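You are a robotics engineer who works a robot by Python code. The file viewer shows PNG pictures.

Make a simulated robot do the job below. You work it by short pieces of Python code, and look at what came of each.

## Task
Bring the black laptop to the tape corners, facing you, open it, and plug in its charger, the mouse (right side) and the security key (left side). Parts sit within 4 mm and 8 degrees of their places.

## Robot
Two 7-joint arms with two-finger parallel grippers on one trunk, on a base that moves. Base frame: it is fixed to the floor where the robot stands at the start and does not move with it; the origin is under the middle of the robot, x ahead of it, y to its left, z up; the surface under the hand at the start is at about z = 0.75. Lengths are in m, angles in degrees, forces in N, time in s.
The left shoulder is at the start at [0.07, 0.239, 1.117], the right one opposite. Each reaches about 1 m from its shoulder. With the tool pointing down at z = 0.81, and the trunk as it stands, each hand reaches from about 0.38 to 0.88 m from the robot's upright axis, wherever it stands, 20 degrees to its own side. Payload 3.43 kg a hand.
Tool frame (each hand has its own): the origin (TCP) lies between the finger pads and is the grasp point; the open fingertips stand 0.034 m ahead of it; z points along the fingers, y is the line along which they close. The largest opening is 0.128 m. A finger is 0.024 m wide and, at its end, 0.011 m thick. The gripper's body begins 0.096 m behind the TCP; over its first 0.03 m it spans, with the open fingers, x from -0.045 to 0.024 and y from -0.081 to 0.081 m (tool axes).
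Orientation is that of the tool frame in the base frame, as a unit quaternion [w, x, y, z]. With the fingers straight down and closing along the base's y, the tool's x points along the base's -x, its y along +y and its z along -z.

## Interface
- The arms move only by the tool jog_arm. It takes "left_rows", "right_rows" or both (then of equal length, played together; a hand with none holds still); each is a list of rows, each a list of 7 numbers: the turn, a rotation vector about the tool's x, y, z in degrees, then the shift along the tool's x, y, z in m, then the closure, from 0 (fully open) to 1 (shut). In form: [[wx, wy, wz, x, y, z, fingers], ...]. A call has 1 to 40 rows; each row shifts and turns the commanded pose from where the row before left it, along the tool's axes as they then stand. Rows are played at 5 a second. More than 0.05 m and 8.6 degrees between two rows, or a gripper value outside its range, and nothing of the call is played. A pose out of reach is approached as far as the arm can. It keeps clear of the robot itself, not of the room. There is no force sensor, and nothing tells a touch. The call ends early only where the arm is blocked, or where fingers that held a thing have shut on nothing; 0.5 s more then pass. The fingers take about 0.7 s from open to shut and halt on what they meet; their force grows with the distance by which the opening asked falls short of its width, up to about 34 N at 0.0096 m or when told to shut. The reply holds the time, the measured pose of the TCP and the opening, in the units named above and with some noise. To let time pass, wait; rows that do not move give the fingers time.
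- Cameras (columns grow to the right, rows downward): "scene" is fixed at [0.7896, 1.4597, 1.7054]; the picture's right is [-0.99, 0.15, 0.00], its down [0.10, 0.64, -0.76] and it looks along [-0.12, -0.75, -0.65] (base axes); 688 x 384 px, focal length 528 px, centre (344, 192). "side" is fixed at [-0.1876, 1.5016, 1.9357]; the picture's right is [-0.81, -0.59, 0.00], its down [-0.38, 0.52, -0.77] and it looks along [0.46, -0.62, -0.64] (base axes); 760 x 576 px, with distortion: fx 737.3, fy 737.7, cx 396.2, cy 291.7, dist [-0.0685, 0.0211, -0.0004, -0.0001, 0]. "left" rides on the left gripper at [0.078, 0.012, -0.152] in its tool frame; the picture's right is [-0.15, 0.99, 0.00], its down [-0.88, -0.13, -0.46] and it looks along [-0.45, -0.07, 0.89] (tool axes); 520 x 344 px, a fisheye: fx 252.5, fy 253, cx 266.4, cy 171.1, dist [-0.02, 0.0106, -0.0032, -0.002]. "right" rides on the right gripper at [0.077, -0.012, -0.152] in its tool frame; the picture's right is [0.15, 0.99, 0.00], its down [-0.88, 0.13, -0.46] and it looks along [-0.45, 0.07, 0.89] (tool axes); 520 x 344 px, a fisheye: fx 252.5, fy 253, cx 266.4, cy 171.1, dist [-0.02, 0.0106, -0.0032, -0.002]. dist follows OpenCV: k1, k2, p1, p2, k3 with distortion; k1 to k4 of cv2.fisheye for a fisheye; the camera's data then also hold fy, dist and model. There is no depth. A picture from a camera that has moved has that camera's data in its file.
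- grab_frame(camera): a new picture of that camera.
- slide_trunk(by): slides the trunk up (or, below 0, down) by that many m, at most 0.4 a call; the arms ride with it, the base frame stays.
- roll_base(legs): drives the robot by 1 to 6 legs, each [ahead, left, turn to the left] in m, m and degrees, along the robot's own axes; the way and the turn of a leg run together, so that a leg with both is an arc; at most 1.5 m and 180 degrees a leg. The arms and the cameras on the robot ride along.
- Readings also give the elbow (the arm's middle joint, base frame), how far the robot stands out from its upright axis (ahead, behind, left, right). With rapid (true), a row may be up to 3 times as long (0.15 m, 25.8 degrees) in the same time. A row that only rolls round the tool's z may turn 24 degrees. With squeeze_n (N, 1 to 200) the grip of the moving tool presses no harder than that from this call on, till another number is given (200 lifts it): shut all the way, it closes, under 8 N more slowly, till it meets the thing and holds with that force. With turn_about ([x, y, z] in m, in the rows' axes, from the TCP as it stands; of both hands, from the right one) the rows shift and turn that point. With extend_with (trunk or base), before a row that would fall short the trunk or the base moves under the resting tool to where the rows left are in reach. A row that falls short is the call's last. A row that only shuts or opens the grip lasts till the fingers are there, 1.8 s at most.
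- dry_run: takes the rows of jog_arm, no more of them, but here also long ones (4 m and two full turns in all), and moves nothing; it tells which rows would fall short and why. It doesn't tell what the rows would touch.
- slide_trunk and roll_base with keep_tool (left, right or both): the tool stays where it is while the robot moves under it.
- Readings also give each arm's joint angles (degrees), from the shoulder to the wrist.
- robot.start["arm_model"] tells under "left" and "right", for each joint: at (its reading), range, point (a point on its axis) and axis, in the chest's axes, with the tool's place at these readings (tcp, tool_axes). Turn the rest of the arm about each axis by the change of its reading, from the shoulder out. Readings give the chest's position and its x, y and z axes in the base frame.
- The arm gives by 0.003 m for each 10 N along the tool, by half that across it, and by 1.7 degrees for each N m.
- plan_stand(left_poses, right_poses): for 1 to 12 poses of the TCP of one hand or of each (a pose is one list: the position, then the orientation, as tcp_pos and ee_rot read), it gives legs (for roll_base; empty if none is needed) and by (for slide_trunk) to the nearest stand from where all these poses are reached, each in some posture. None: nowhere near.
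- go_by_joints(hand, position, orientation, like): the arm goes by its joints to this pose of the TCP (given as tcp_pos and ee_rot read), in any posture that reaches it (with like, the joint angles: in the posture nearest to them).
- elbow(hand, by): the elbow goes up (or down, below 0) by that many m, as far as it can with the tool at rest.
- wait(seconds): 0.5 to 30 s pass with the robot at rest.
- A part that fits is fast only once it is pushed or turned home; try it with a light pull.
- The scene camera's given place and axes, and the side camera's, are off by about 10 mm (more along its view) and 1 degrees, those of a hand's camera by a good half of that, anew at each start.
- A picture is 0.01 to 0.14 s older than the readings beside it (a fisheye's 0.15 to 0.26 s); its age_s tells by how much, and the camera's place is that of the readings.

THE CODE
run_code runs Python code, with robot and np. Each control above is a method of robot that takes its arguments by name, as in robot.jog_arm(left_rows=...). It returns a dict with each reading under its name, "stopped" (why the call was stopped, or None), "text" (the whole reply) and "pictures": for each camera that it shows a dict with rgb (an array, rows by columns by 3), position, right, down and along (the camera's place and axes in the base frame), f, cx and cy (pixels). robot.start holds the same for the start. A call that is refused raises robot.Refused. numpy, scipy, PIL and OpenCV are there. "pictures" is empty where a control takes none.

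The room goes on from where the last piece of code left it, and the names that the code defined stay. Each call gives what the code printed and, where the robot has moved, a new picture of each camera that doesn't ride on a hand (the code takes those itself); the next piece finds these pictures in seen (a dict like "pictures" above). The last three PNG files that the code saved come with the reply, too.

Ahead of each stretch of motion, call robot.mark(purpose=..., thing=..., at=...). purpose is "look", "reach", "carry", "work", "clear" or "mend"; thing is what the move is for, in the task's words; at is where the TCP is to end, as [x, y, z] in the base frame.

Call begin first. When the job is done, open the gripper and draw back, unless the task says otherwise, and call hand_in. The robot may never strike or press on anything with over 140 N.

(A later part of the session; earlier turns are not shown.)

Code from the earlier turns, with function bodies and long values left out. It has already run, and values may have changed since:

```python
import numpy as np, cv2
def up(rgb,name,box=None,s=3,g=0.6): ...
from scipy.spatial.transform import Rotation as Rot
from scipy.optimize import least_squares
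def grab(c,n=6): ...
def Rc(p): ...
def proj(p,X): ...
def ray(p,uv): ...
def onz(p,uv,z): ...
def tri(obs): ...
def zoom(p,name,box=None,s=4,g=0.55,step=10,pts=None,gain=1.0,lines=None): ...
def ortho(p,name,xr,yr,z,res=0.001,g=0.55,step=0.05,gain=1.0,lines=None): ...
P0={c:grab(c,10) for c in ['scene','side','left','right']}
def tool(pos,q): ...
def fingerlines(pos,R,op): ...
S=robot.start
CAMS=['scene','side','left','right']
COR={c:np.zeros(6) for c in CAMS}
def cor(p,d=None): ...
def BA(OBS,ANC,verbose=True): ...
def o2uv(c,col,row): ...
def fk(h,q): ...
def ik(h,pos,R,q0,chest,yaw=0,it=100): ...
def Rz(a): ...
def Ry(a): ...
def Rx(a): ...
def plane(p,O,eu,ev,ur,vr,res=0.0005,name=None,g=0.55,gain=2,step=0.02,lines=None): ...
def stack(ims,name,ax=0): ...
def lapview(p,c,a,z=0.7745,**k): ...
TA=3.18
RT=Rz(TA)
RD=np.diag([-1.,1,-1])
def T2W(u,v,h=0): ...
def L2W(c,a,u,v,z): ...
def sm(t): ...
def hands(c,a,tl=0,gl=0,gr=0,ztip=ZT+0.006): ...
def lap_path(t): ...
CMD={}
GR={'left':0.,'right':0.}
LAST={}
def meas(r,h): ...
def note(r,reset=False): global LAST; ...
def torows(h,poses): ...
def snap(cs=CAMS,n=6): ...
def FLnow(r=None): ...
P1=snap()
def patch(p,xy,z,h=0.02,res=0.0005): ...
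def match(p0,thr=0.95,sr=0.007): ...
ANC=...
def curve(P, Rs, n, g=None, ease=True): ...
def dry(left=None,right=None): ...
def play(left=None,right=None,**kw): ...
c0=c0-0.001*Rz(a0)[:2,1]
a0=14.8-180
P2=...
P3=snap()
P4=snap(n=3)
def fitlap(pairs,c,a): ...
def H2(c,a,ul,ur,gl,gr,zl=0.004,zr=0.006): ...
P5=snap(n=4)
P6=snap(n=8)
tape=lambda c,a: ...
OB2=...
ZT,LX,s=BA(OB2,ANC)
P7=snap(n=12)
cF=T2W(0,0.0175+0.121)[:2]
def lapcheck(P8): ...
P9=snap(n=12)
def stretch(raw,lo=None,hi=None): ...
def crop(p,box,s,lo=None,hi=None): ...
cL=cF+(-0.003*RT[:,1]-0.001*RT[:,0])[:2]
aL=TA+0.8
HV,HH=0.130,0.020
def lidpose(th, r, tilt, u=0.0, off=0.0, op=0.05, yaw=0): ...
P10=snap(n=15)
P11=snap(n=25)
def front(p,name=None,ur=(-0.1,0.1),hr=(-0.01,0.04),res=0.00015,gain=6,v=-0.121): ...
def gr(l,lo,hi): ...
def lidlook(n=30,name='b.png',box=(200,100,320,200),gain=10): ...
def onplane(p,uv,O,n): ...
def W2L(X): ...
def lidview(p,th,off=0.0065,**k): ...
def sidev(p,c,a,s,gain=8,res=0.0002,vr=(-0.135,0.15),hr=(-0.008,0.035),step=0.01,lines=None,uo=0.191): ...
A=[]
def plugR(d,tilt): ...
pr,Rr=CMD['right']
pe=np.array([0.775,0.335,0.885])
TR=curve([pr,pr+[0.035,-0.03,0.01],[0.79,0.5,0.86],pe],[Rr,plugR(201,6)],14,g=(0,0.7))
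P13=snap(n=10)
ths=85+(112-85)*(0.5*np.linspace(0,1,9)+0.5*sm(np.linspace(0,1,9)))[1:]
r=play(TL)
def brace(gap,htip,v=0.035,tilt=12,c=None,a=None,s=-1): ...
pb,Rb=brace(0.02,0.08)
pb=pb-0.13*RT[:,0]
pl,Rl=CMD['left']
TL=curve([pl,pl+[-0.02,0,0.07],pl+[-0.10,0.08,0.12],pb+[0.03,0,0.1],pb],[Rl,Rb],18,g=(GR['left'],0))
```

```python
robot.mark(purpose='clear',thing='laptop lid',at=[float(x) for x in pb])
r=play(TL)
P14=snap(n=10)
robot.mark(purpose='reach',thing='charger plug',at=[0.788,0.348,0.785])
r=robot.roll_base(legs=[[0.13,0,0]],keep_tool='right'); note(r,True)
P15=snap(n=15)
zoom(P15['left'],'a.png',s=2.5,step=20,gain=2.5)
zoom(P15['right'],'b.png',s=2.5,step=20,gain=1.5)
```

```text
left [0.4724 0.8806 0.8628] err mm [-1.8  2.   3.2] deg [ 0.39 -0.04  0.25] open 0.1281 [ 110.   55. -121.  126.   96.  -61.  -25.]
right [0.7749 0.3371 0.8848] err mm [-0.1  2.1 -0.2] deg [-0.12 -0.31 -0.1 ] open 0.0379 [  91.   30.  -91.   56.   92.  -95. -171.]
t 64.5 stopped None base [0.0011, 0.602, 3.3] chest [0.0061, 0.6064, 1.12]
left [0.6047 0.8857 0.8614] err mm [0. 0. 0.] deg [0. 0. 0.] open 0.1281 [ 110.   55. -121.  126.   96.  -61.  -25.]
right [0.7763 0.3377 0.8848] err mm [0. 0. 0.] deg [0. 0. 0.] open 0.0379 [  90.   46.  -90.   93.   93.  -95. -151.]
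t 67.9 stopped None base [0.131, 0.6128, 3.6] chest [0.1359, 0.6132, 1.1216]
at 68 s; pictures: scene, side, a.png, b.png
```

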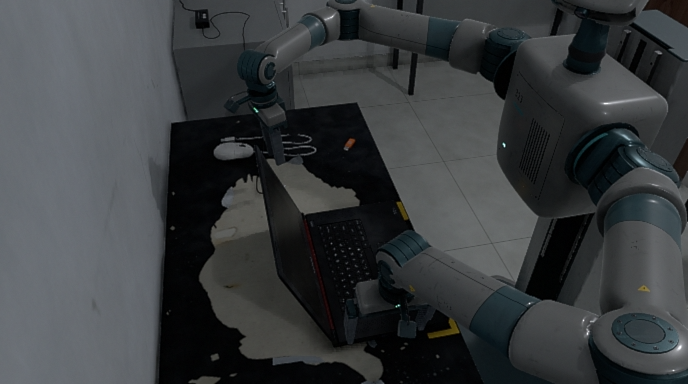

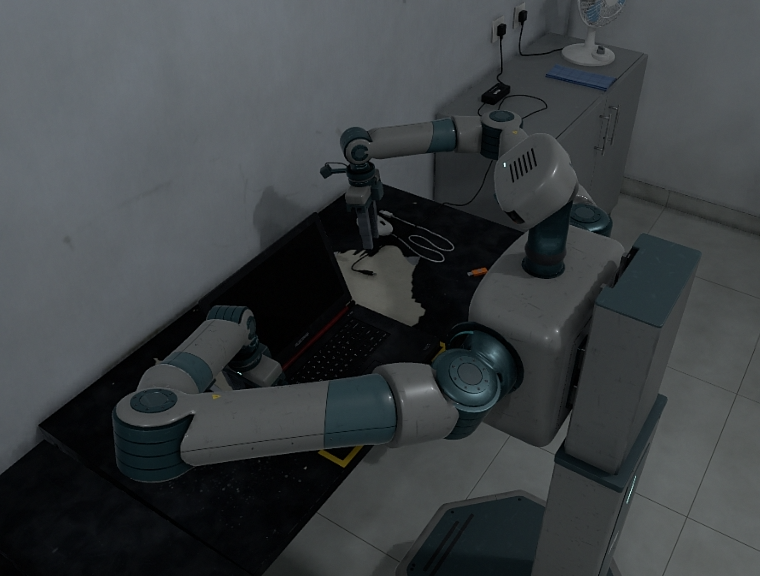

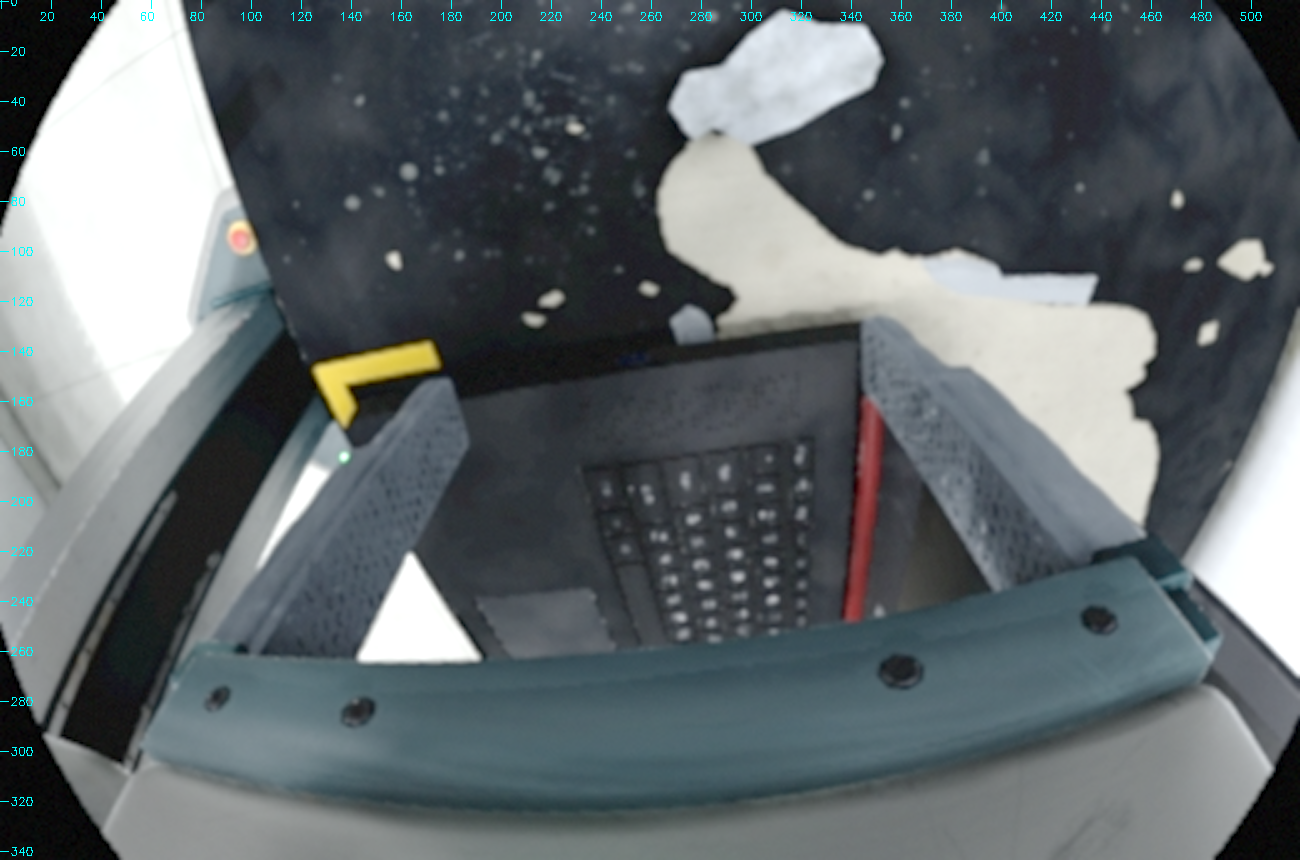

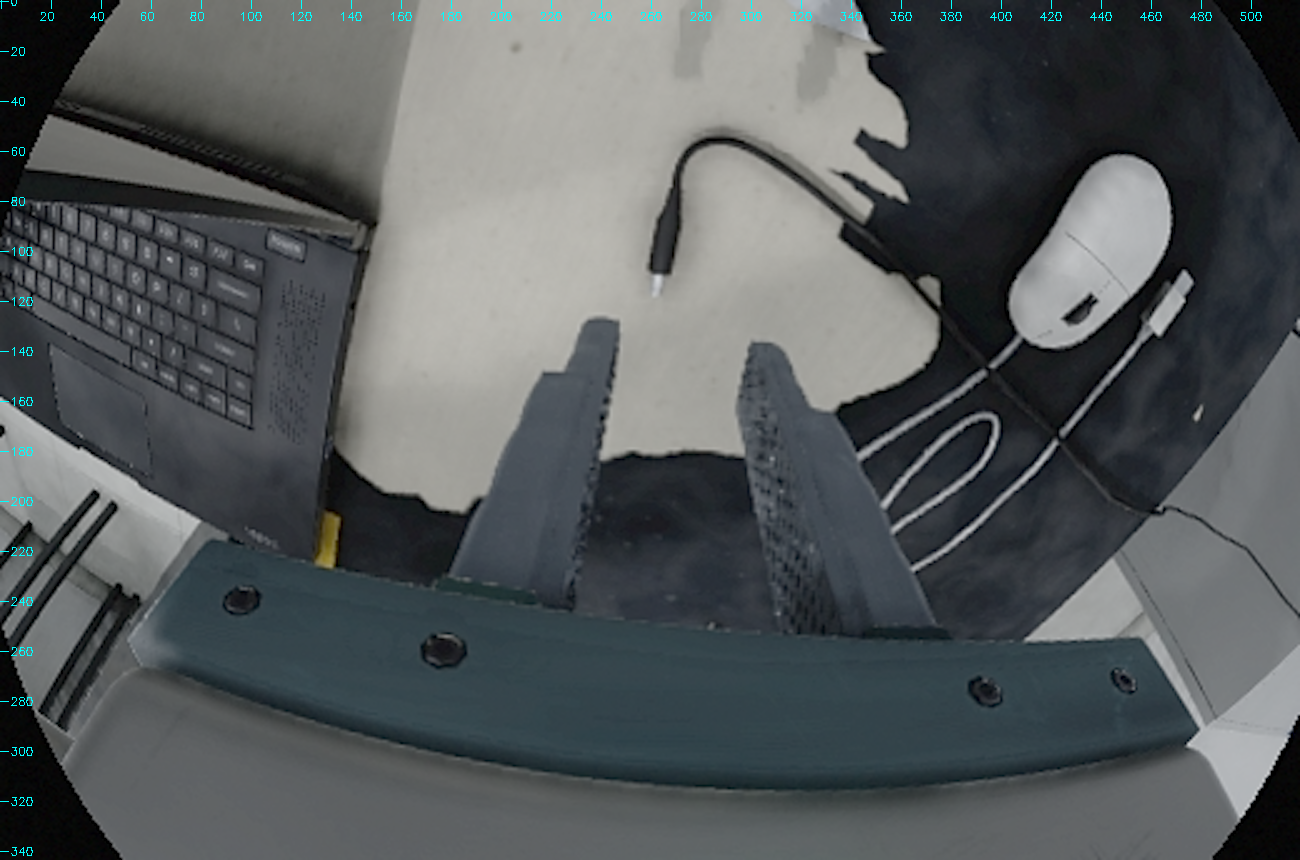

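```python
for c in P0: P0[c]['read']=S
ALLP=[P0,P1,P2,P3,P4,P5,P6,P7,P9,P13,P14,P15]
MNT={}
for h in('left','right'):
    A=[];B=[]
    for PP in ALLP:
        p,R=meas(PP[h]['read'],h); A.append(R.T@(PP[h]['position']-p)); B.append(R.T@Rc(PP[h]))
    Rm=Rot.from_matrix(np.array(B)).mean(); MNT[h]=(np.mean(A,0),Rm.as_matrix())
    print(h,np.mean(A,0),np.std(A,0),np.degrees((Rm.inv()*Rot.from_matrix(np.array(B))).as_rotvec().std(0)))
zoom(P15['right'],'a.png',(170,110,380,265),s=7,gain=2)
zoom(P3['right'],'b.png',(80,105,460,270),s=4,gain=2)
zoom(P10['left'],'c.png',(70,110,470,275),s=4,gain=1.5)
```

```text
left [ 0.0775  0.012  -0.1525] [0.0006 0.001  0.0009] [0.0611 0.0951 0.0675]
right [ 0.0771 -0.0114 -0.151 ] [0.0013 0.001  0.0007] [0.0862 0.0925 0.0938]
at 68 s; pictures: a.png, b.png, c.png
```

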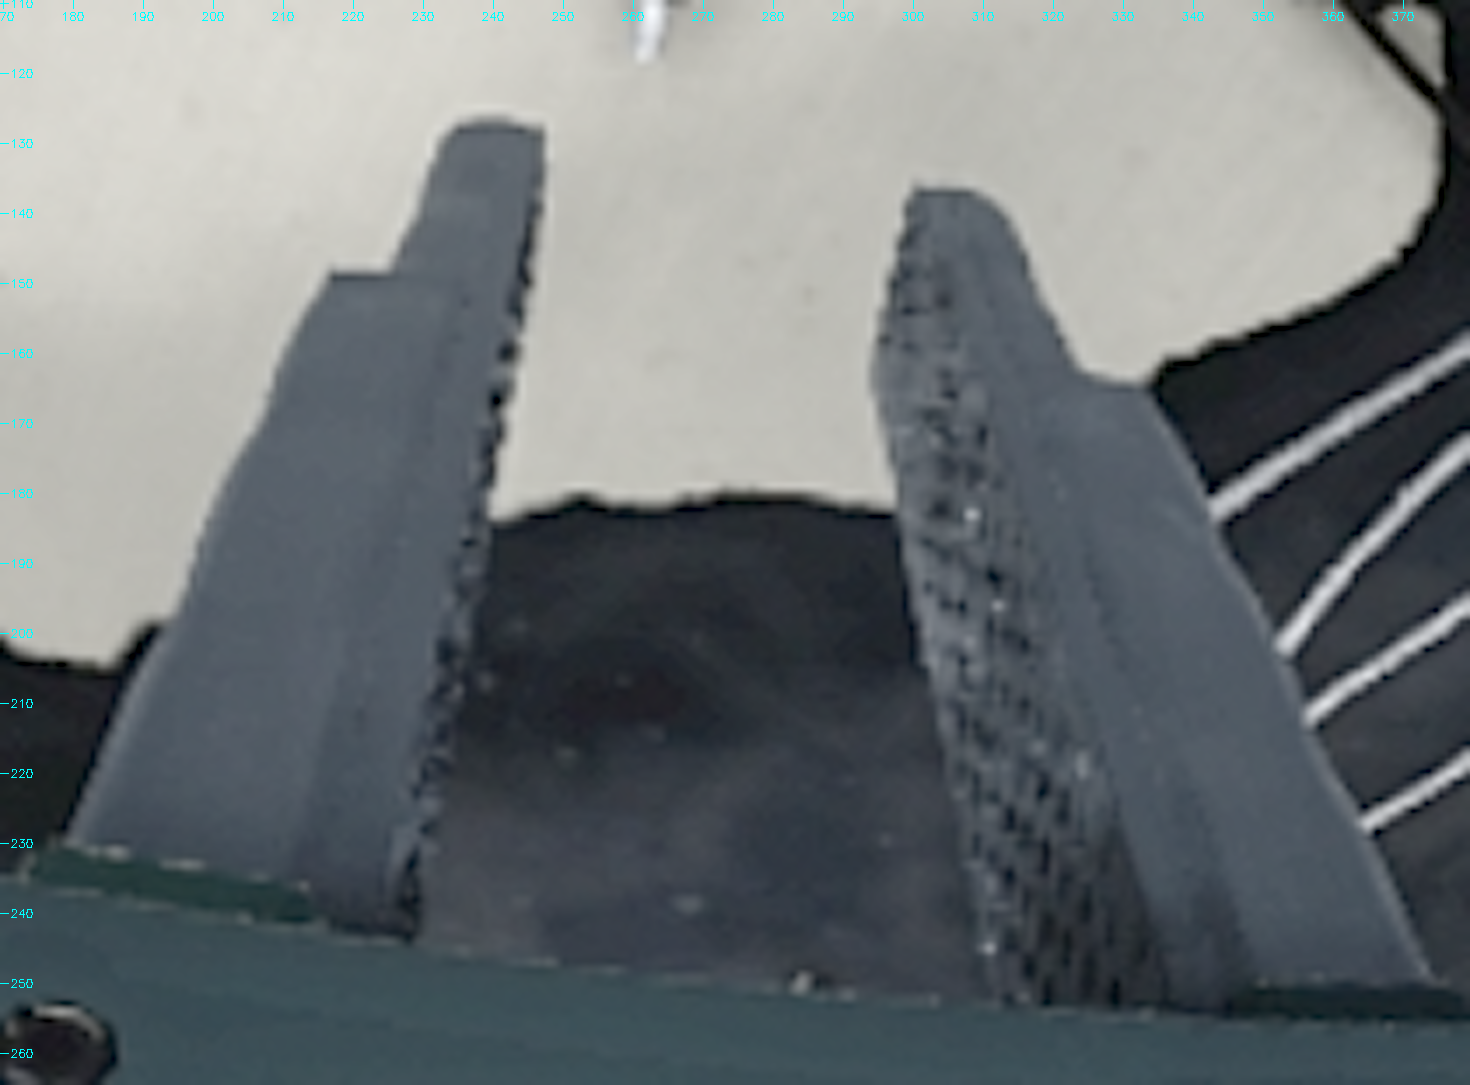

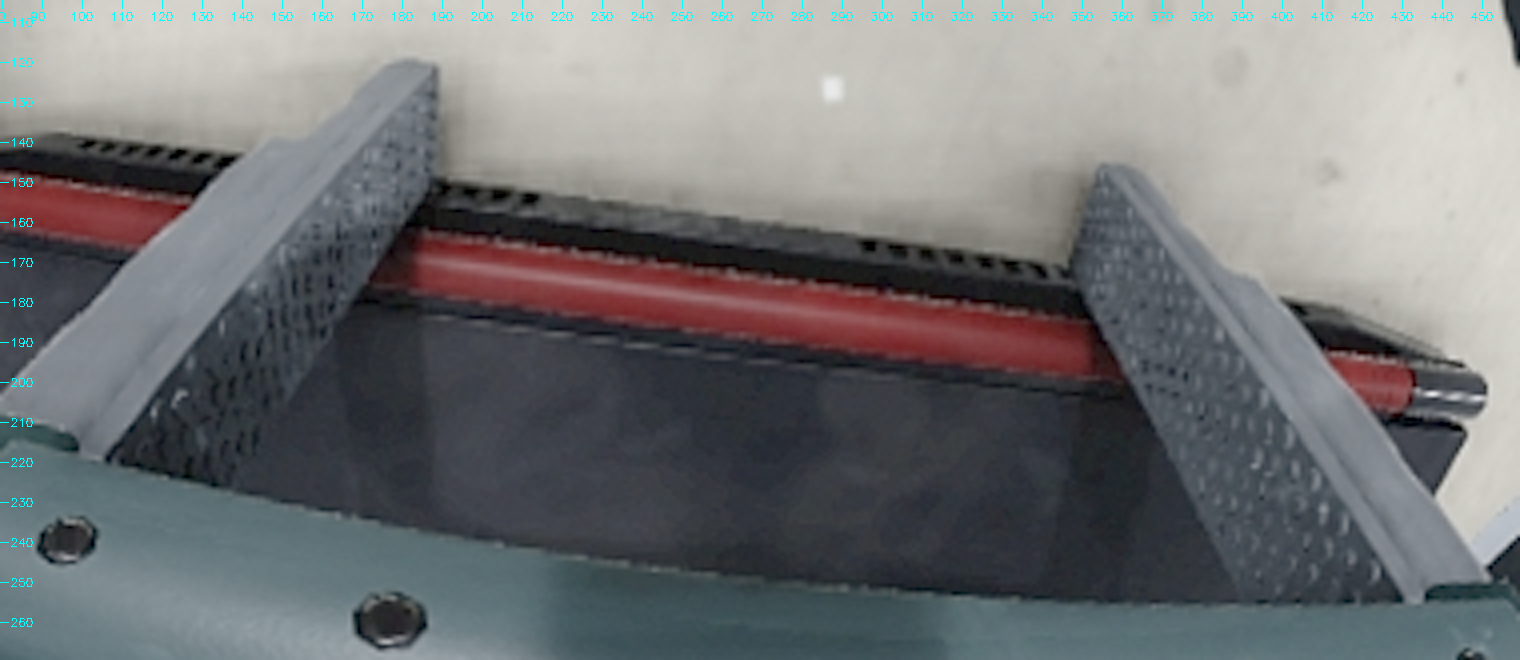

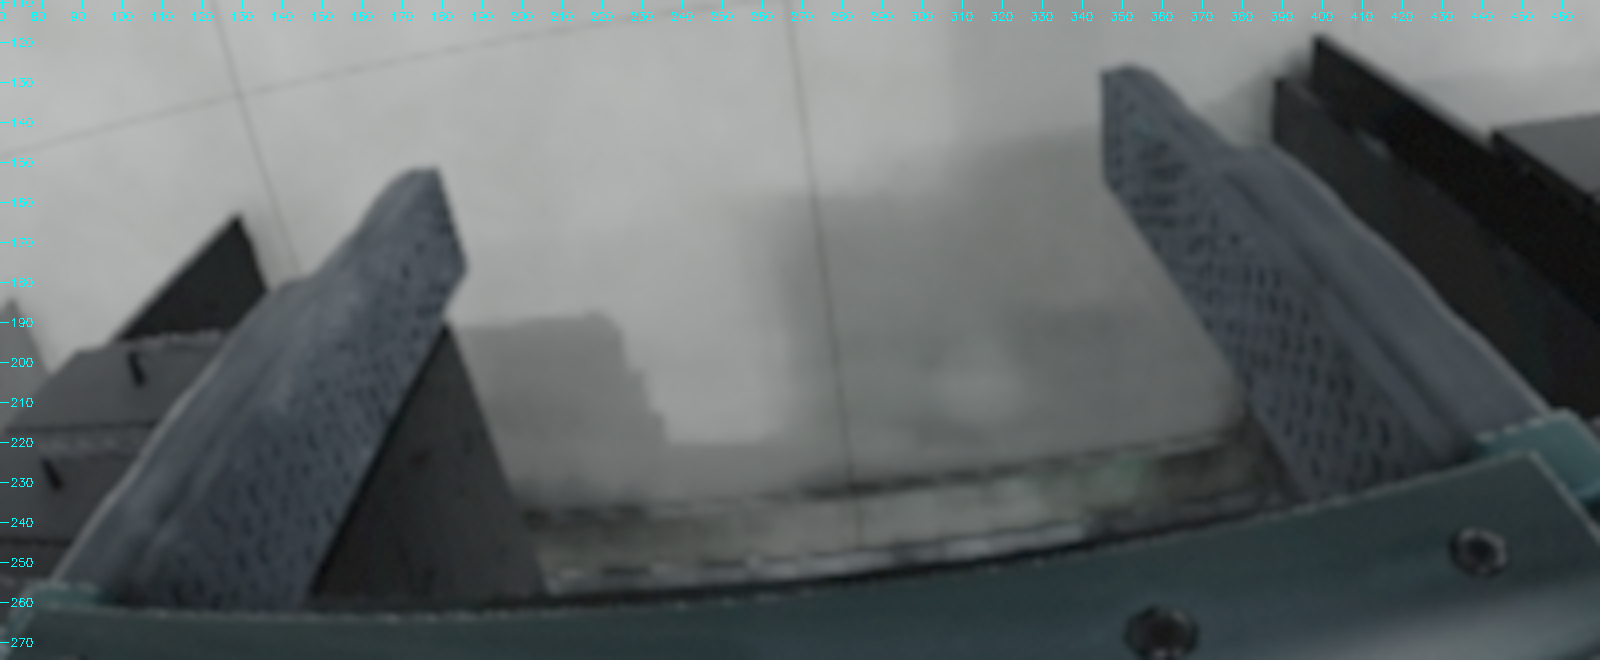

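```python
FP={'right':[((.012,-.064),(189,120.3)),((-.012,-.064),(189.4,148.6)),((.012,.064),(354,145.5)),((-.012,.064),(347,171)),((.012,-.019),(247.4,128)),((.012,.019),(300,136)),((-.012,.019),(294.2,163.5))],
'left':[((.012,-.064),(179,151)),((-.012,-.064),(186.3,176.7)),((.012,.064),(344.5,127.3)),((-.012,.064),(345.3,155)),((.012,-.0245),(227.3,142.5)),((-.012,-.0245),(234,170.5)),((.012,.0245),(293,132.5))]}
FE={'right':[((-.012,-.064),(138,225)),((.012,-.064),(106,219)),((-.012,.064),(390,255)),((.012,.064),(431,254.5)),((-.012,-.019),(229.3,243)),((-.012,.019),(310,251.5))],
'left':[((-.012,-.064),(146,256)),((-.012,.064),(395.5,235))]}
def toolcam(h,d=None,rgb=None):
    p=dict(P0[h]); p['position']=MNT[h][0]; p['right'],p['down'],p['along']=MNT[h][1].T
    if rgb is not None: p['rgb']=rgb
    return cor(p,d)
def toolof(p):  # tool pose from a raw hand picture
    t,M=MNT[p['name']]; R=Rc(p)@M.T; return p['position']-R@t,R
def pert(p,e):
    t,R=toolof(p); D=Rot.from_rotvec(e[:3]).as_matrix(); q=dict(p)
    q['position']=t+e[3:]+D@(p['position']-t); q['right'],q['down'],q['along']=(D@Rc(p)).T; return q
def fingres(h,d):
    q=toolcam(h,d); r=[(proj(q,[[*a,.034] for a,b in FP[h]])-np.array([b for a,b in FP[h]])).ravel()/0.8]
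    for a,b in FE[h]:
        n=np.cross(np.array([*a,0])-q['position'],[0,0,1]); n/=np.linalg.norm(n); r.append([ray(q,b)[0]@n*253/1.5])
    return np.concatenate(r)
def BA2(OBS,ANC):
    from scipy.sparse import lil_matrix
    ids=sorted({o[1] for o in OBS},key=str); ix={k:i for i,k in enumerate(ids)}
    X0=np.zeros((len(ids),2))
    for p,k,uv,s in OBS: X0[ix[k]]=onz(cor(p),uv,ZT)[0,:2]
    pics=list({id(o[0]):o[0] for o in OBS+ANC}.values()); hp=[p for p in pics if p['name'] in('left','right')]; n0=25+2*len(ids)
    dat=[]
    for p in pics:
        o=[a for a in OBS if a[0] is p]; an=[a for a in ANC if a[0] is p]
        dat.append((p,[ix[a[1]] for a in o],np.array([a[1] for a in an]).reshape(-1,3),np.array([a[2] for a in o+an]),np.array([a[3] for a in o]+[a[3]*1.5 for a in an]),next((i for i,q in enumerate(hp) if q is p),None)))
    def res(v):
        D={c:v[6*i:6*i+6] for i,c in enumerate(CAMS)}; X=np.c_[v[25:n0].reshape(-1,2),np.full(len(ids),v[24])]; E=v[n0:].reshape(-1,6); r=[]
        for p,ii,XA,uv,sg,j in dat:
            q=cor(p if j is None else pert(p,E[j]),D[p['name']]); r.append(((proj(q,np.r_[X[ii],XA])-uv)/sg[:,None]).ravel())
        for c in CAMS:
            k=1 if c in('scene','side') else .6
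            r.append(D[c][:3]/np.radians(0.8*k)); r.append(D[c][3:]/(np.array([.008,.008,.014])*k))
        r+=[fingres('left',D['left']),fingres('right',D['right']),(E/np.r_[[np.radians(.2)]*3,[.001]*3]).ravel()]
        return np.concatenate(r)
    s=least_squares(res,np.r_[np.concatenate([COR[c] for c in CAMS]),ZT,X0.ravel(),np.zeros(6*len(hp))],loss='soft_l1',f_scale=2,x_scale=0.01,max_nfev=12)
    v=s.x; C=np.linalg.inv(s.jac.T@s.jac)
    for i,c in enumerate(CAMS):
        COR[c]=v[6*i:6*i+6]; print(c,np.degrees(COR[c][:3]),COR[c][3:],'sd',np.sqrt(np.diag(C))[6*i+3:6*i+6])
    print('z',v[24],C[24,24]**.5,'rms',np.sqrt(np.mean(s.fun**2)))
    for p,e in zip(hp,v[n0:].reshape(-1,6)): print(p['name'],np.round(np.degrees(e[:3]),2),np.round(e[3:]*1000,1)); p['e']=e
    return v[24],{k:v[25:n0].reshape(-1,2)[ix[k]] for k in ids}
for p in [P7['left'],P7['right'],P13['right'],P14['left'],P15['left'],P15['right']]: OB2+=match(p,sr=0.009)
ANC=[a for a in ANC if a[0]['name'] in('scene','side')]
ZT,LX=BA2(OB2,ANC)
for h in('left','right'): print(np.round(fingres(h,COR[h]),1),toolcam(h)['position'])
best=lambda p: cor(pert(p,p['e'])) if 'e' in p else cor(p)
A=[plane(best(p),[0.78,0.33,ZT+0.005],[0,-1,0],[1,0,0],(-0.035,0.01),(-0.035,0.045),res=0.00015,gain=1.5,step=0.01)[1] for p in(P1['right'],P2['right'],P5['right'],P13['right'],P15['right'])]
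stack(A,'c.png',1)
```

```text
left 2 mean off mm [1.3937 1.4526] sd [2.3091 2.1026]
right 4 mean off mm [-2.6976  3.0995] sd [0.4882 1.2459]
right 6 mean off mm [-0.0386  4.7443] sd [0.5394 1.2239]
left 8 mean off mm [3.0055 1.9305] sd [1.7217 0.5246]
left 10 mean off mm [-0.9151  0.1779] sd [0.9263 1.0484]
right 6 mean off mm [-3.9924  4.7148] sd [1.1841 1.3609]
scene [-0.5162  0.6429 -0.2941] [0.0049 0.0036 0.0275] sd [0.0024 0.0026 0.0018]
side [ 0.113  -0.3159 -0.2112] [-0.0087  0.0017 -0.0025] sd [0.0028 0.0024 0.0021]
left [0.5045 0.0796 0.1634] [0.0025 0.0006 0.0114] sd [0.0005 0.0006 0.0006]
right [-0.644  -0.0857 -0.3583] [-0.0035  0.0017  0.0096] sd [0.0004 0.0005 0.0006]
z 0.7489264221591725 0.0005665806406848196 rms 0.5620011219033569
right [-0.02 -0.04  0.02] [ 0.5  1.6 -0.3]
left [0.26 0.08 0.03] [-0.1  1.2 -0.1]
left [-0.1   0.03 -0.09] [-0.4  0.2  0.4]
right [-0.16 -0.03  0.  ] [ 0.3 -1.4  0.3]
right [-0.05  0.15  0.07] [-0.5  0.1 -0.2]
left [-0.07  0.02 -0.03] [-0.2 -0.  -0.2]
right [0.02 0.01 0.06] [ 0.2 -0.6  0.2]
left [ 0.05 -0.06 -0.03] [-0.2  0.7  0.2]
right [-0.04  0.   -0.05] [-0.1 -0.   0.2]
left [ 0.05 -0.02 -0.26] [ 0.1 -0.8  0.4]
right [ 0.03  0.01 -0.25] [1.  0.3 0.1]
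left [-0.05  0.14  0.07] [0.7 1.  0.3]
right [-0.01  0.04 -0.1 ] [ 0.4 -0.5 -0. ]
right [-0.11  0.15  0.09] [-0.8 -1.5  1. ]
left [-0.1   0.14  0.03] [-1.8 -0.4 -0.2]
left [0.03 0.09 0.12] [ 0.   1.  -0.3]
right [-0.11 -0.11  0.21] [ 1.  -1.4 -0.5]
[ 0.4 -0.7  1.5  0.6 -0.5 -0.9 -0.4  0.8  0.1 -0.2 -0.3  0.3 -0.6  0.5 -0.2 -0.3] [ 0.0715  0.0136 -0.1426]
[ 1.   0.1 -0.8  1.1  0.3 -0.8 -1.3  0.7  1.6 -0.4 -0.9 -0.9 -1.4  0.3 -1.   0.7  0.4 -0.2  0.1  0.2] [ 0.0708 -0.014  -0.1432]
at 68 s; pictures: c.png
```

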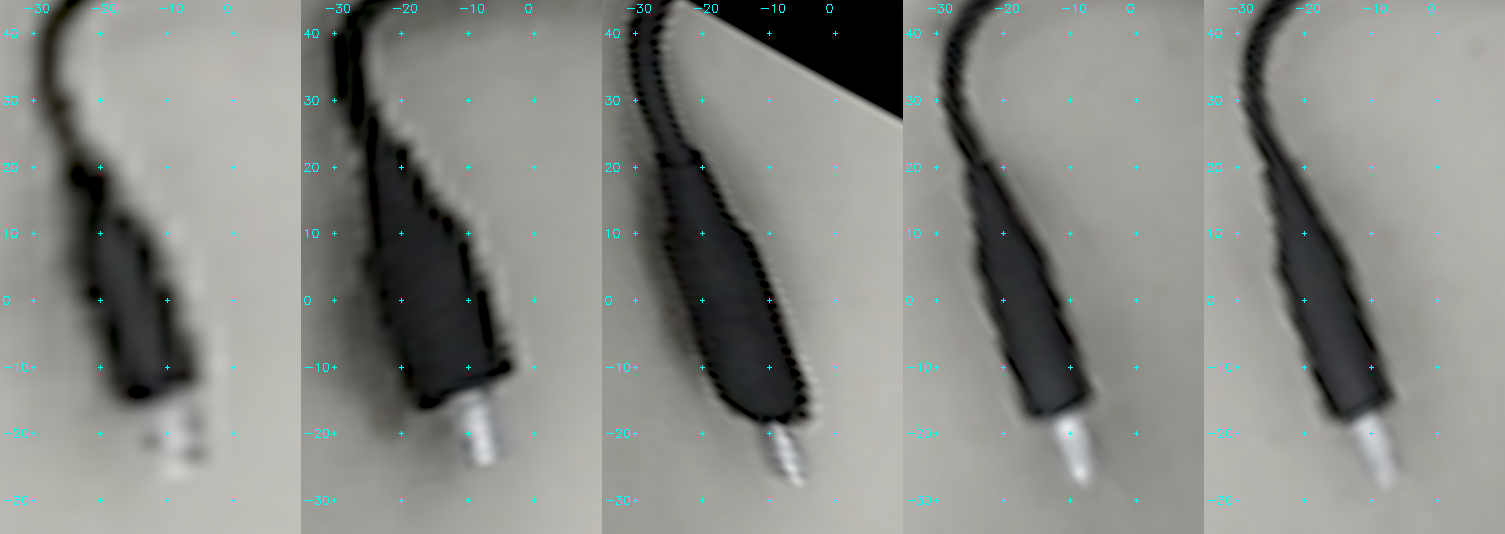

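```python
def plugpose(front,d,tilt,back,hrear,op=None):
    # front: xy of the body's front end; fingers' leading tip corner 'back' behind it; trailing tip corner hrear over the desk
    R=plugR(d,tilt); e=Rz(d)[:,0]; X=np.r_[front[:2],ZT+hrear+0.024*np.sin(np.radians(tilt))]-back*e
    q=(X-R@np.array([-.012,0,.034]),R)
    return q if op is None else q+(1-op/0.128,)
qg=plugpose([0.7652,0.3417],197.5,15,0.003,0.018,0.03)
pb,Rb=brace(0.005,0.009,tilt=8)
TR=curve([CMD['right'][0],qg[0]+[0,0,0.03],qg[0]],[CMD['right'][1],qg[1]],9,g=(GR['right'],qg[2]))
TL=curve([CMD['left'][0],pb+[0,0.01,0.02],pb],[CMD['left'][1],Rb],9)
r=play(TL,TR)
P16=snap(n=15)
def tv(p,z=0.034,xr=(-0.06,0.05),yr=(-0.035,0.035),res=0.00015,gain=2,tilt=0,O=None,lines=None,step=0.01):
    # view in the tool's frame on the (levelled) plane through O; up = the plug's direction
    q=toolcam(p['name'],rgb=p['rgb']); t=np.radians(tilt); e=np.array([-np.cos(t),0,np.sin(t)])
    return plane(q,[0,0,z] if O is None else O,[0,-1,0],e,yr,(-xr[1],-xr[0]),res=res,gain=gain,step=step,lines=lines)[1]
def along(p,front,d,h,gain=1.5,ur=(-0.03,0.03),vr=(-0.05,0.025),res=0.00012,lines=None):
    R=Rz(d); return plane(p,np.r_[front[:2],ZT+h],-R[:,1],R[:,0],ur,vr,res=res,gain=gain,step=0.01,lines=lines)[1]
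stack([along(cor(P16['right']),[0.7652,0.3417],197.5,0.0053)],'a.png')
print(toolof(P16['right'])[0],toolof(P16['left'])[0])
box=[[(-.191,-.121),(.191,-.121),(.191,.123),(-.191,.123),(-.191,-.121)]]
A=[lapview(best(p),cF,TA,ZT+0.0215,gain=4,lines=box)[1] for p in(P14['scene'],P15['left'],P15['right'],P16['left'])]
stack([np.concatenate(A[:2],1),np.concatenate(A[2:],1)],'b.png')
zoom(P16['left'],'c.png',(150,110,400,230),s=6,gain=6)
```

```text
left [0.6045 0.8696 0.7906] err mm [-0.4  1.   0.7] deg [-0.27 -0.09  0.24] open 0.1281 [ 103.   49. -124.  124.   86.  -57.  -17.]
right [0.7874 0.3471 0.8024] err mm [-0.1 -1.6 -0.5] deg [-0.03 -0.35  0.38] open 0.0309 [  84.   39.  -93.   80.   93.  -96. -153.]
t 71.0 stopped None base [0.1309, 0.6127, 3.6] chest [0.1365, 0.6127, 1.1212]
[0.7866 0.3487 0.8033] [0.6045 0.8681 0.7897]
at 71 s; pictures: scene, side, a.png, b.png, c.png
```

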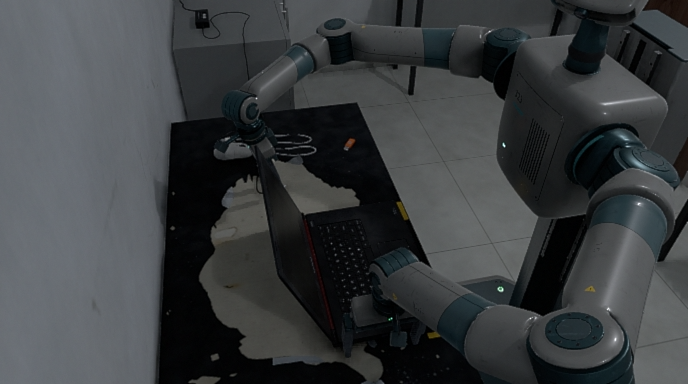

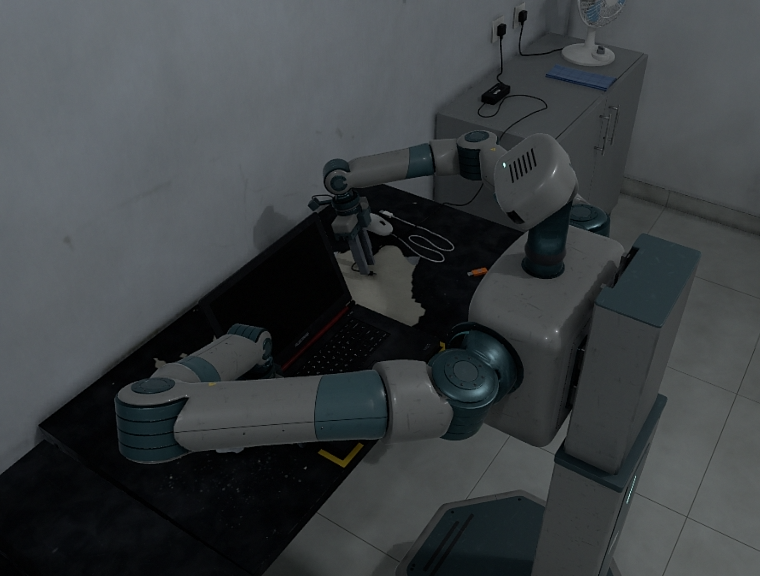

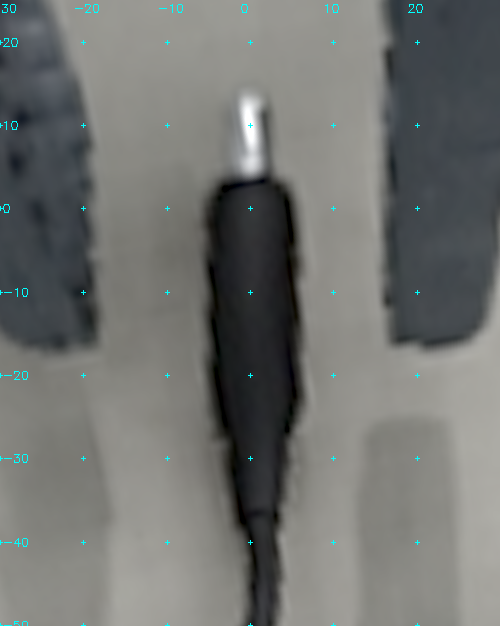

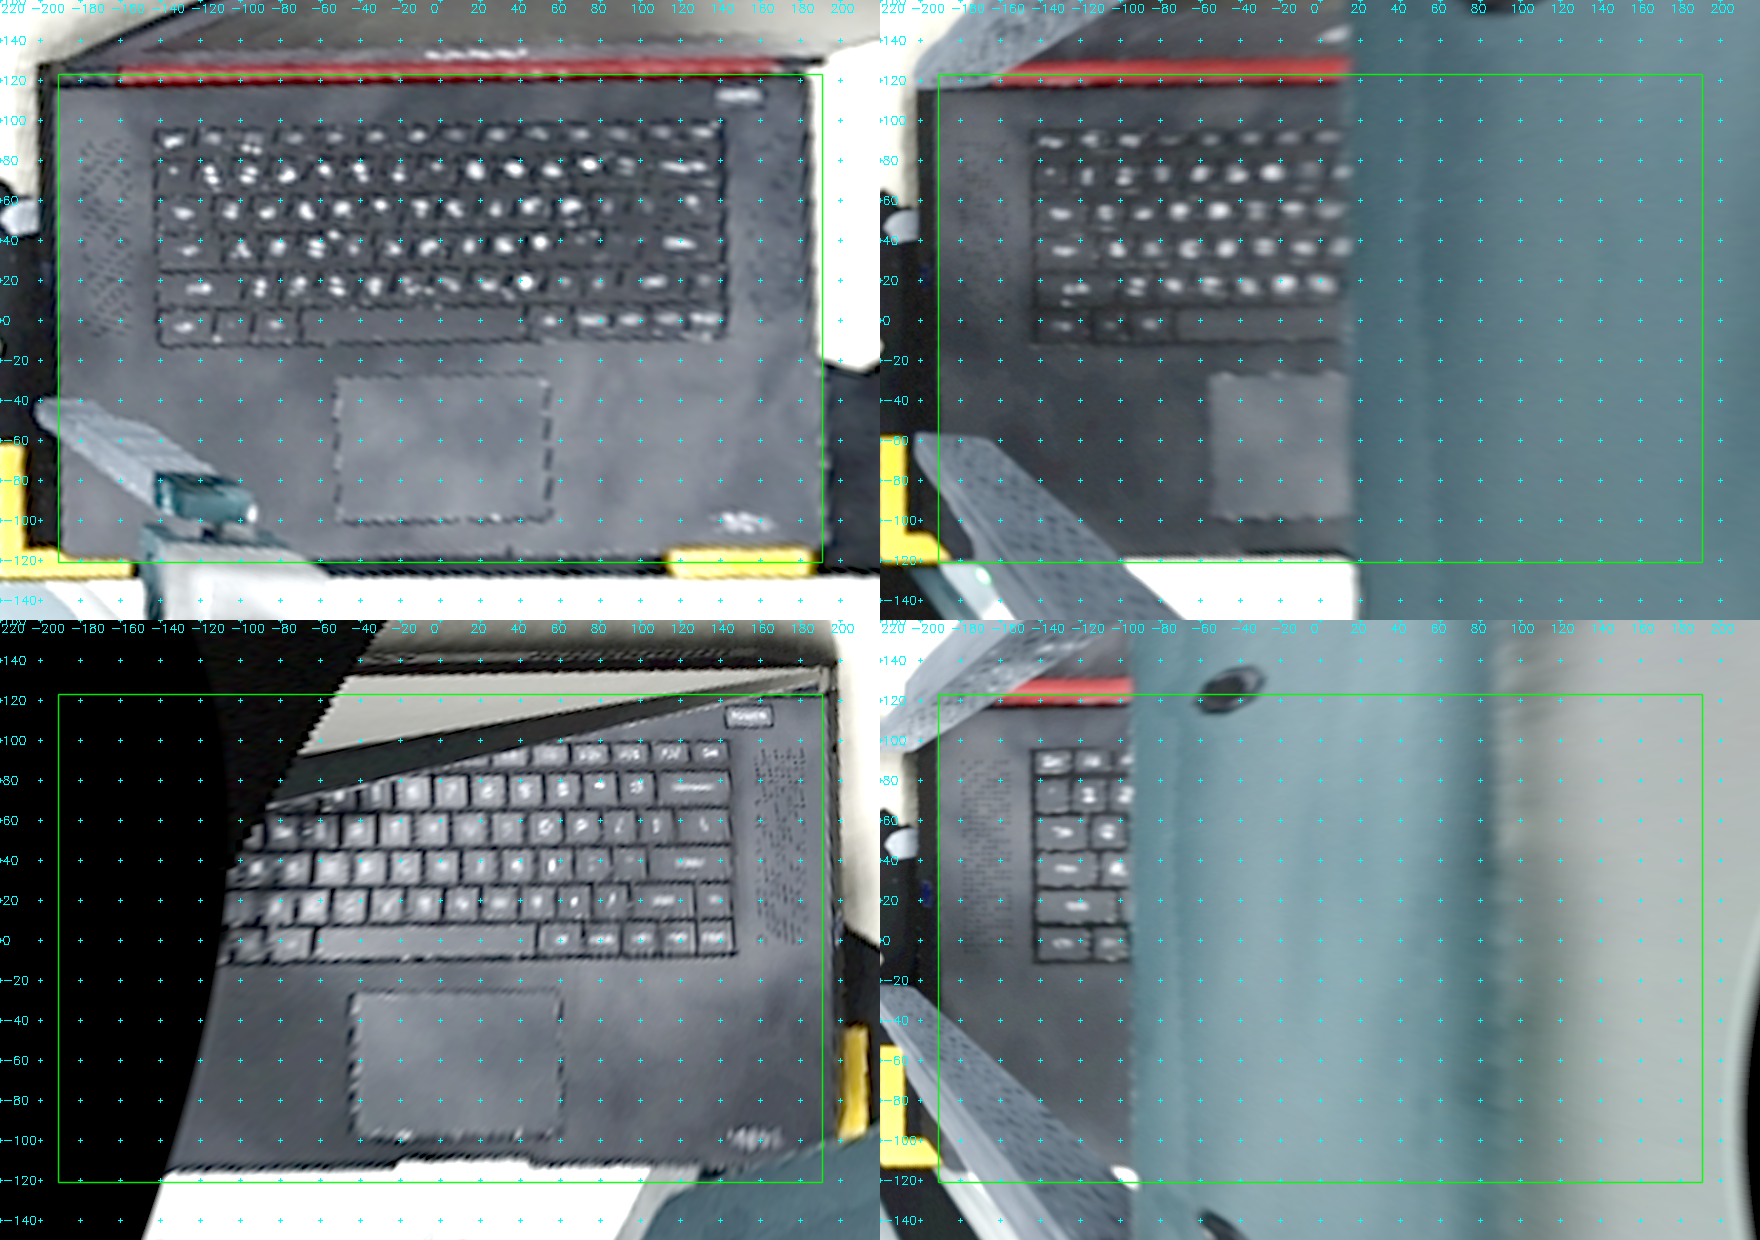

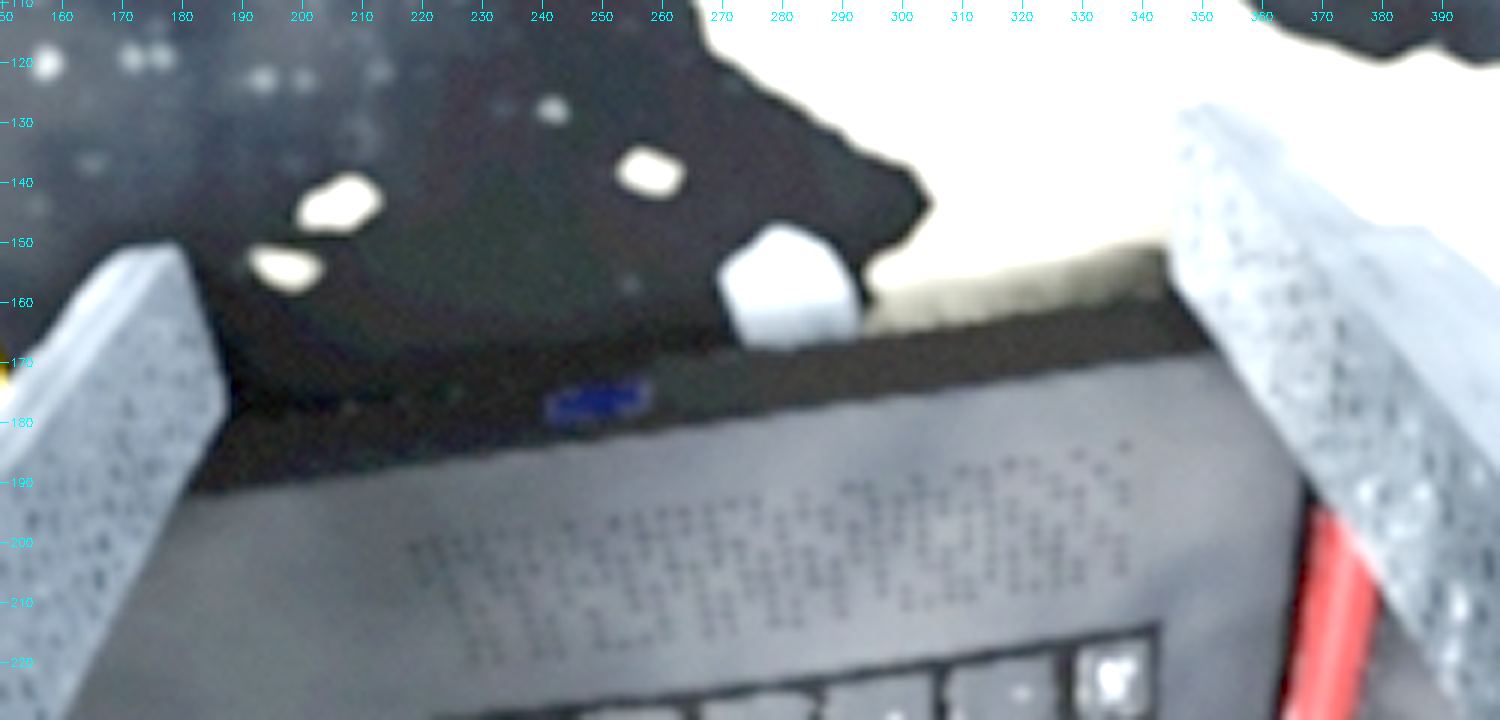

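```python
qg=plugpose([0.7655,0.3421],198.2,15,0.003,0.0012,0.026)
TR=curve([CMD['right'][0],qg[0]],[CMD['right'][1],qg[1]],4,g=(GR['right'],qg[2]))
r=play(None,TR+[(qg[0],qg[1],1.0)])
Q1=snap(['right'],10)['right']
robot.mark(purpose='carry',thing='charger plug',at=[0.69,0.44,0.79])
r=play(None,[(qg[0]+[0,0,z],qg[1],1.0) for z in(0.004,0.012,0.02)])
Q2=snap(['right'],15)['right']
O15=np.array([-.012,0,.034])
stack([tv(p,tilt=15,O=O15,xr=(-0.035,0.05),yr=(-0.03,0.03),res=0.0001) for p in(Q1,Q2)],'a.png',1)
```

```text
left [0.6045 0.8696 0.7906] err mm [-0.4  1.   0.7] deg [-0.27 -0.09  0.24] open 0.1281 [ 103.   49. -124.  124.   86.  -57.  -17.]
right [0.7882 0.3477 0.7867] err mm [ 0.5 -1.7  0.6] deg [-0.12 -0.12  0.16] open 0.0131 [  83.   39.  -94.   79.   92.  -94. -154.]
t 72.8 stopped None base [0.1309, 0.6127, 3.6] chest [0.1382, 0.6137, 1.1218]
left [0.6045 0.8696 0.7907] err mm [-0.4  1.   0.8] deg [-0.27 -0.09  0.24] open 0.1281 [ 103.   49. -124.  124.   86.  -57.  -17.]
right [0.7878 0.3475 0.806 ] err mm [ 0.1 -1.9 -0.1] deg [-0.12 -0.12  0.16] open 0.0131 [  84.   39.  -93.   80.   93.  -96. -154.]
t 73.9 stopped None base [0.1309, 0.6127, 3.6] chest [0.1382, 0.6137, 1.1218]
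at 74 s; pictures: scene, side, a.png
```

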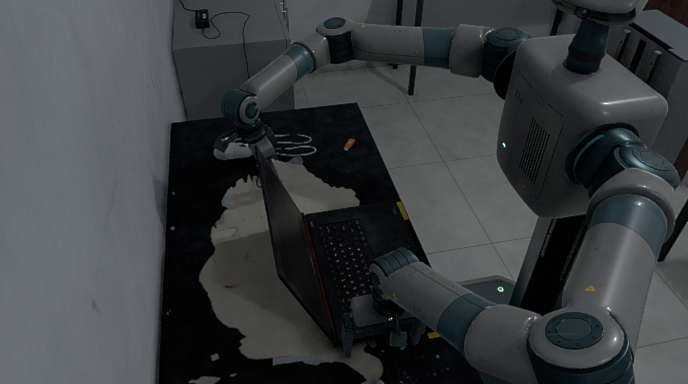

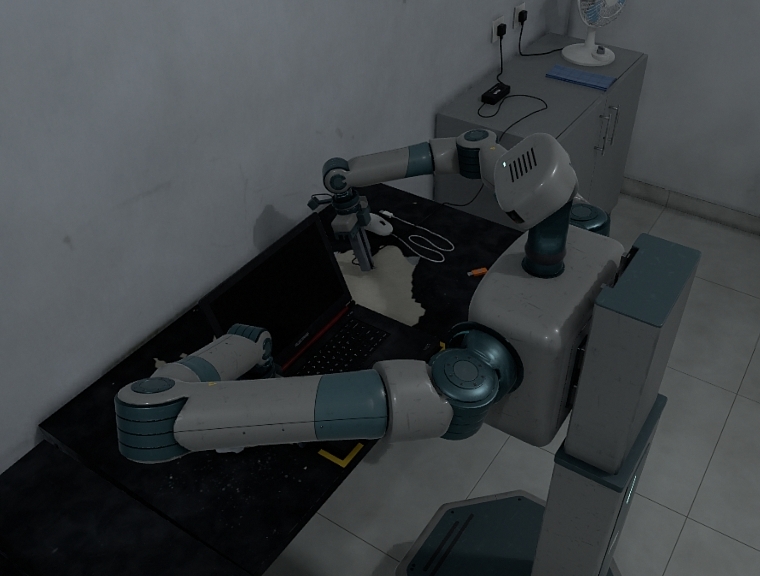

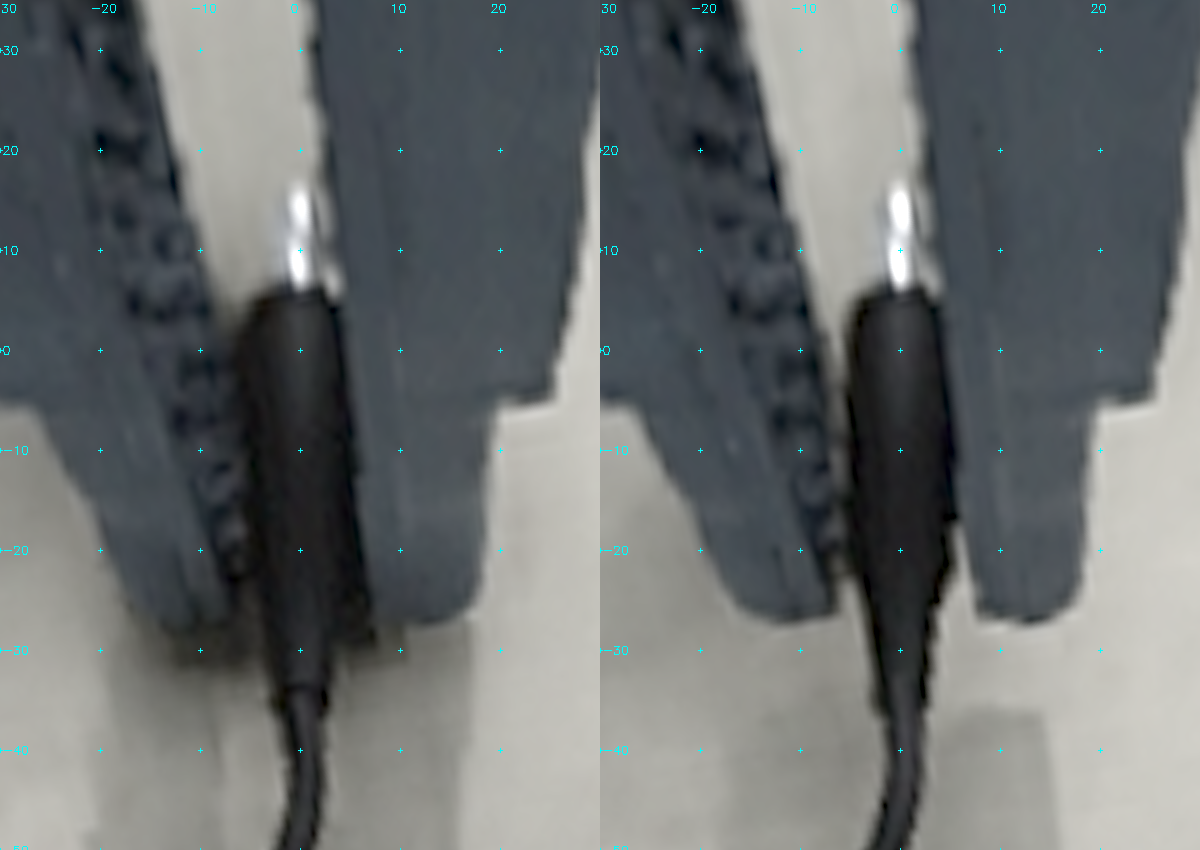

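```python
cL=cF+(-0.0035*RT[:,1]+0.001*RT[:,0])[:2]; aL=TA+0.8
def tipT(fwd,up,tilt,lat=0):
    t=np.radians(tilt); return O15+fwd*np.array([-np.cos(t),0,np.sin(t)])+up*np.array([-np.sin(t),0,-np.cos(t)])+[0,-lat,0]
TIP=tipT(0.0176,-0.0027,15)
def inspose(gap,v,h,s=1,tilt=15,dyaw=0,g=1.0):
    R=plugR(aL+90*s+dyaw,tilt); return L2W(cL,aL,s*(0.191+gap),v,ZT+h)-R@TIP,R,g
q=inspose(0.025,0.094,0.016)
pr,Rr=CMD['right']
TR=curve([pr,[0.73,0.34,0.82],q[0]+[0.005,-0.04,0.01],q[0]],[Rr,q[1]],18)
dry(None,TR)
r=play(None,TR)
Q3=snap(['right'],25)['right']
zoom(Q3,'a.png',s=2.5,step=20,gain=2.5)
stack([sidev(cor(Q3),cL,aL,1,gain=5,vr=(-0.05,0.14),res=0.00012)],'b.png')
zoom(Q3,'c.png',(235,150,305,225),s=14,gain=4)
```

```text
right_rows 18 max deg 7.65 max m 0.0088
every row is in reach
left [0.6045 0.8694 0.7907] err mm [-0.4  0.8  0.8] deg [-0.27 -0.09  0.24] open 0.1281 [ 103.   49. -124.  124.   86.  -57.  -17.]
right [0.6938 0.4019 0.7979] err mm [-0.6 -2.2  0.5] deg [-0.04  0.1   0.2 ] open 0.0131 [ 80.  55. -91. 112.  89. -71. -35.]
t 78.0 stopped None base [0.1309, 0.6127, 3.6] chest [0.1377, 0.6133, 1.1217]
at 78 s; pictures: scene, side, a.png, b.png, c.png
```

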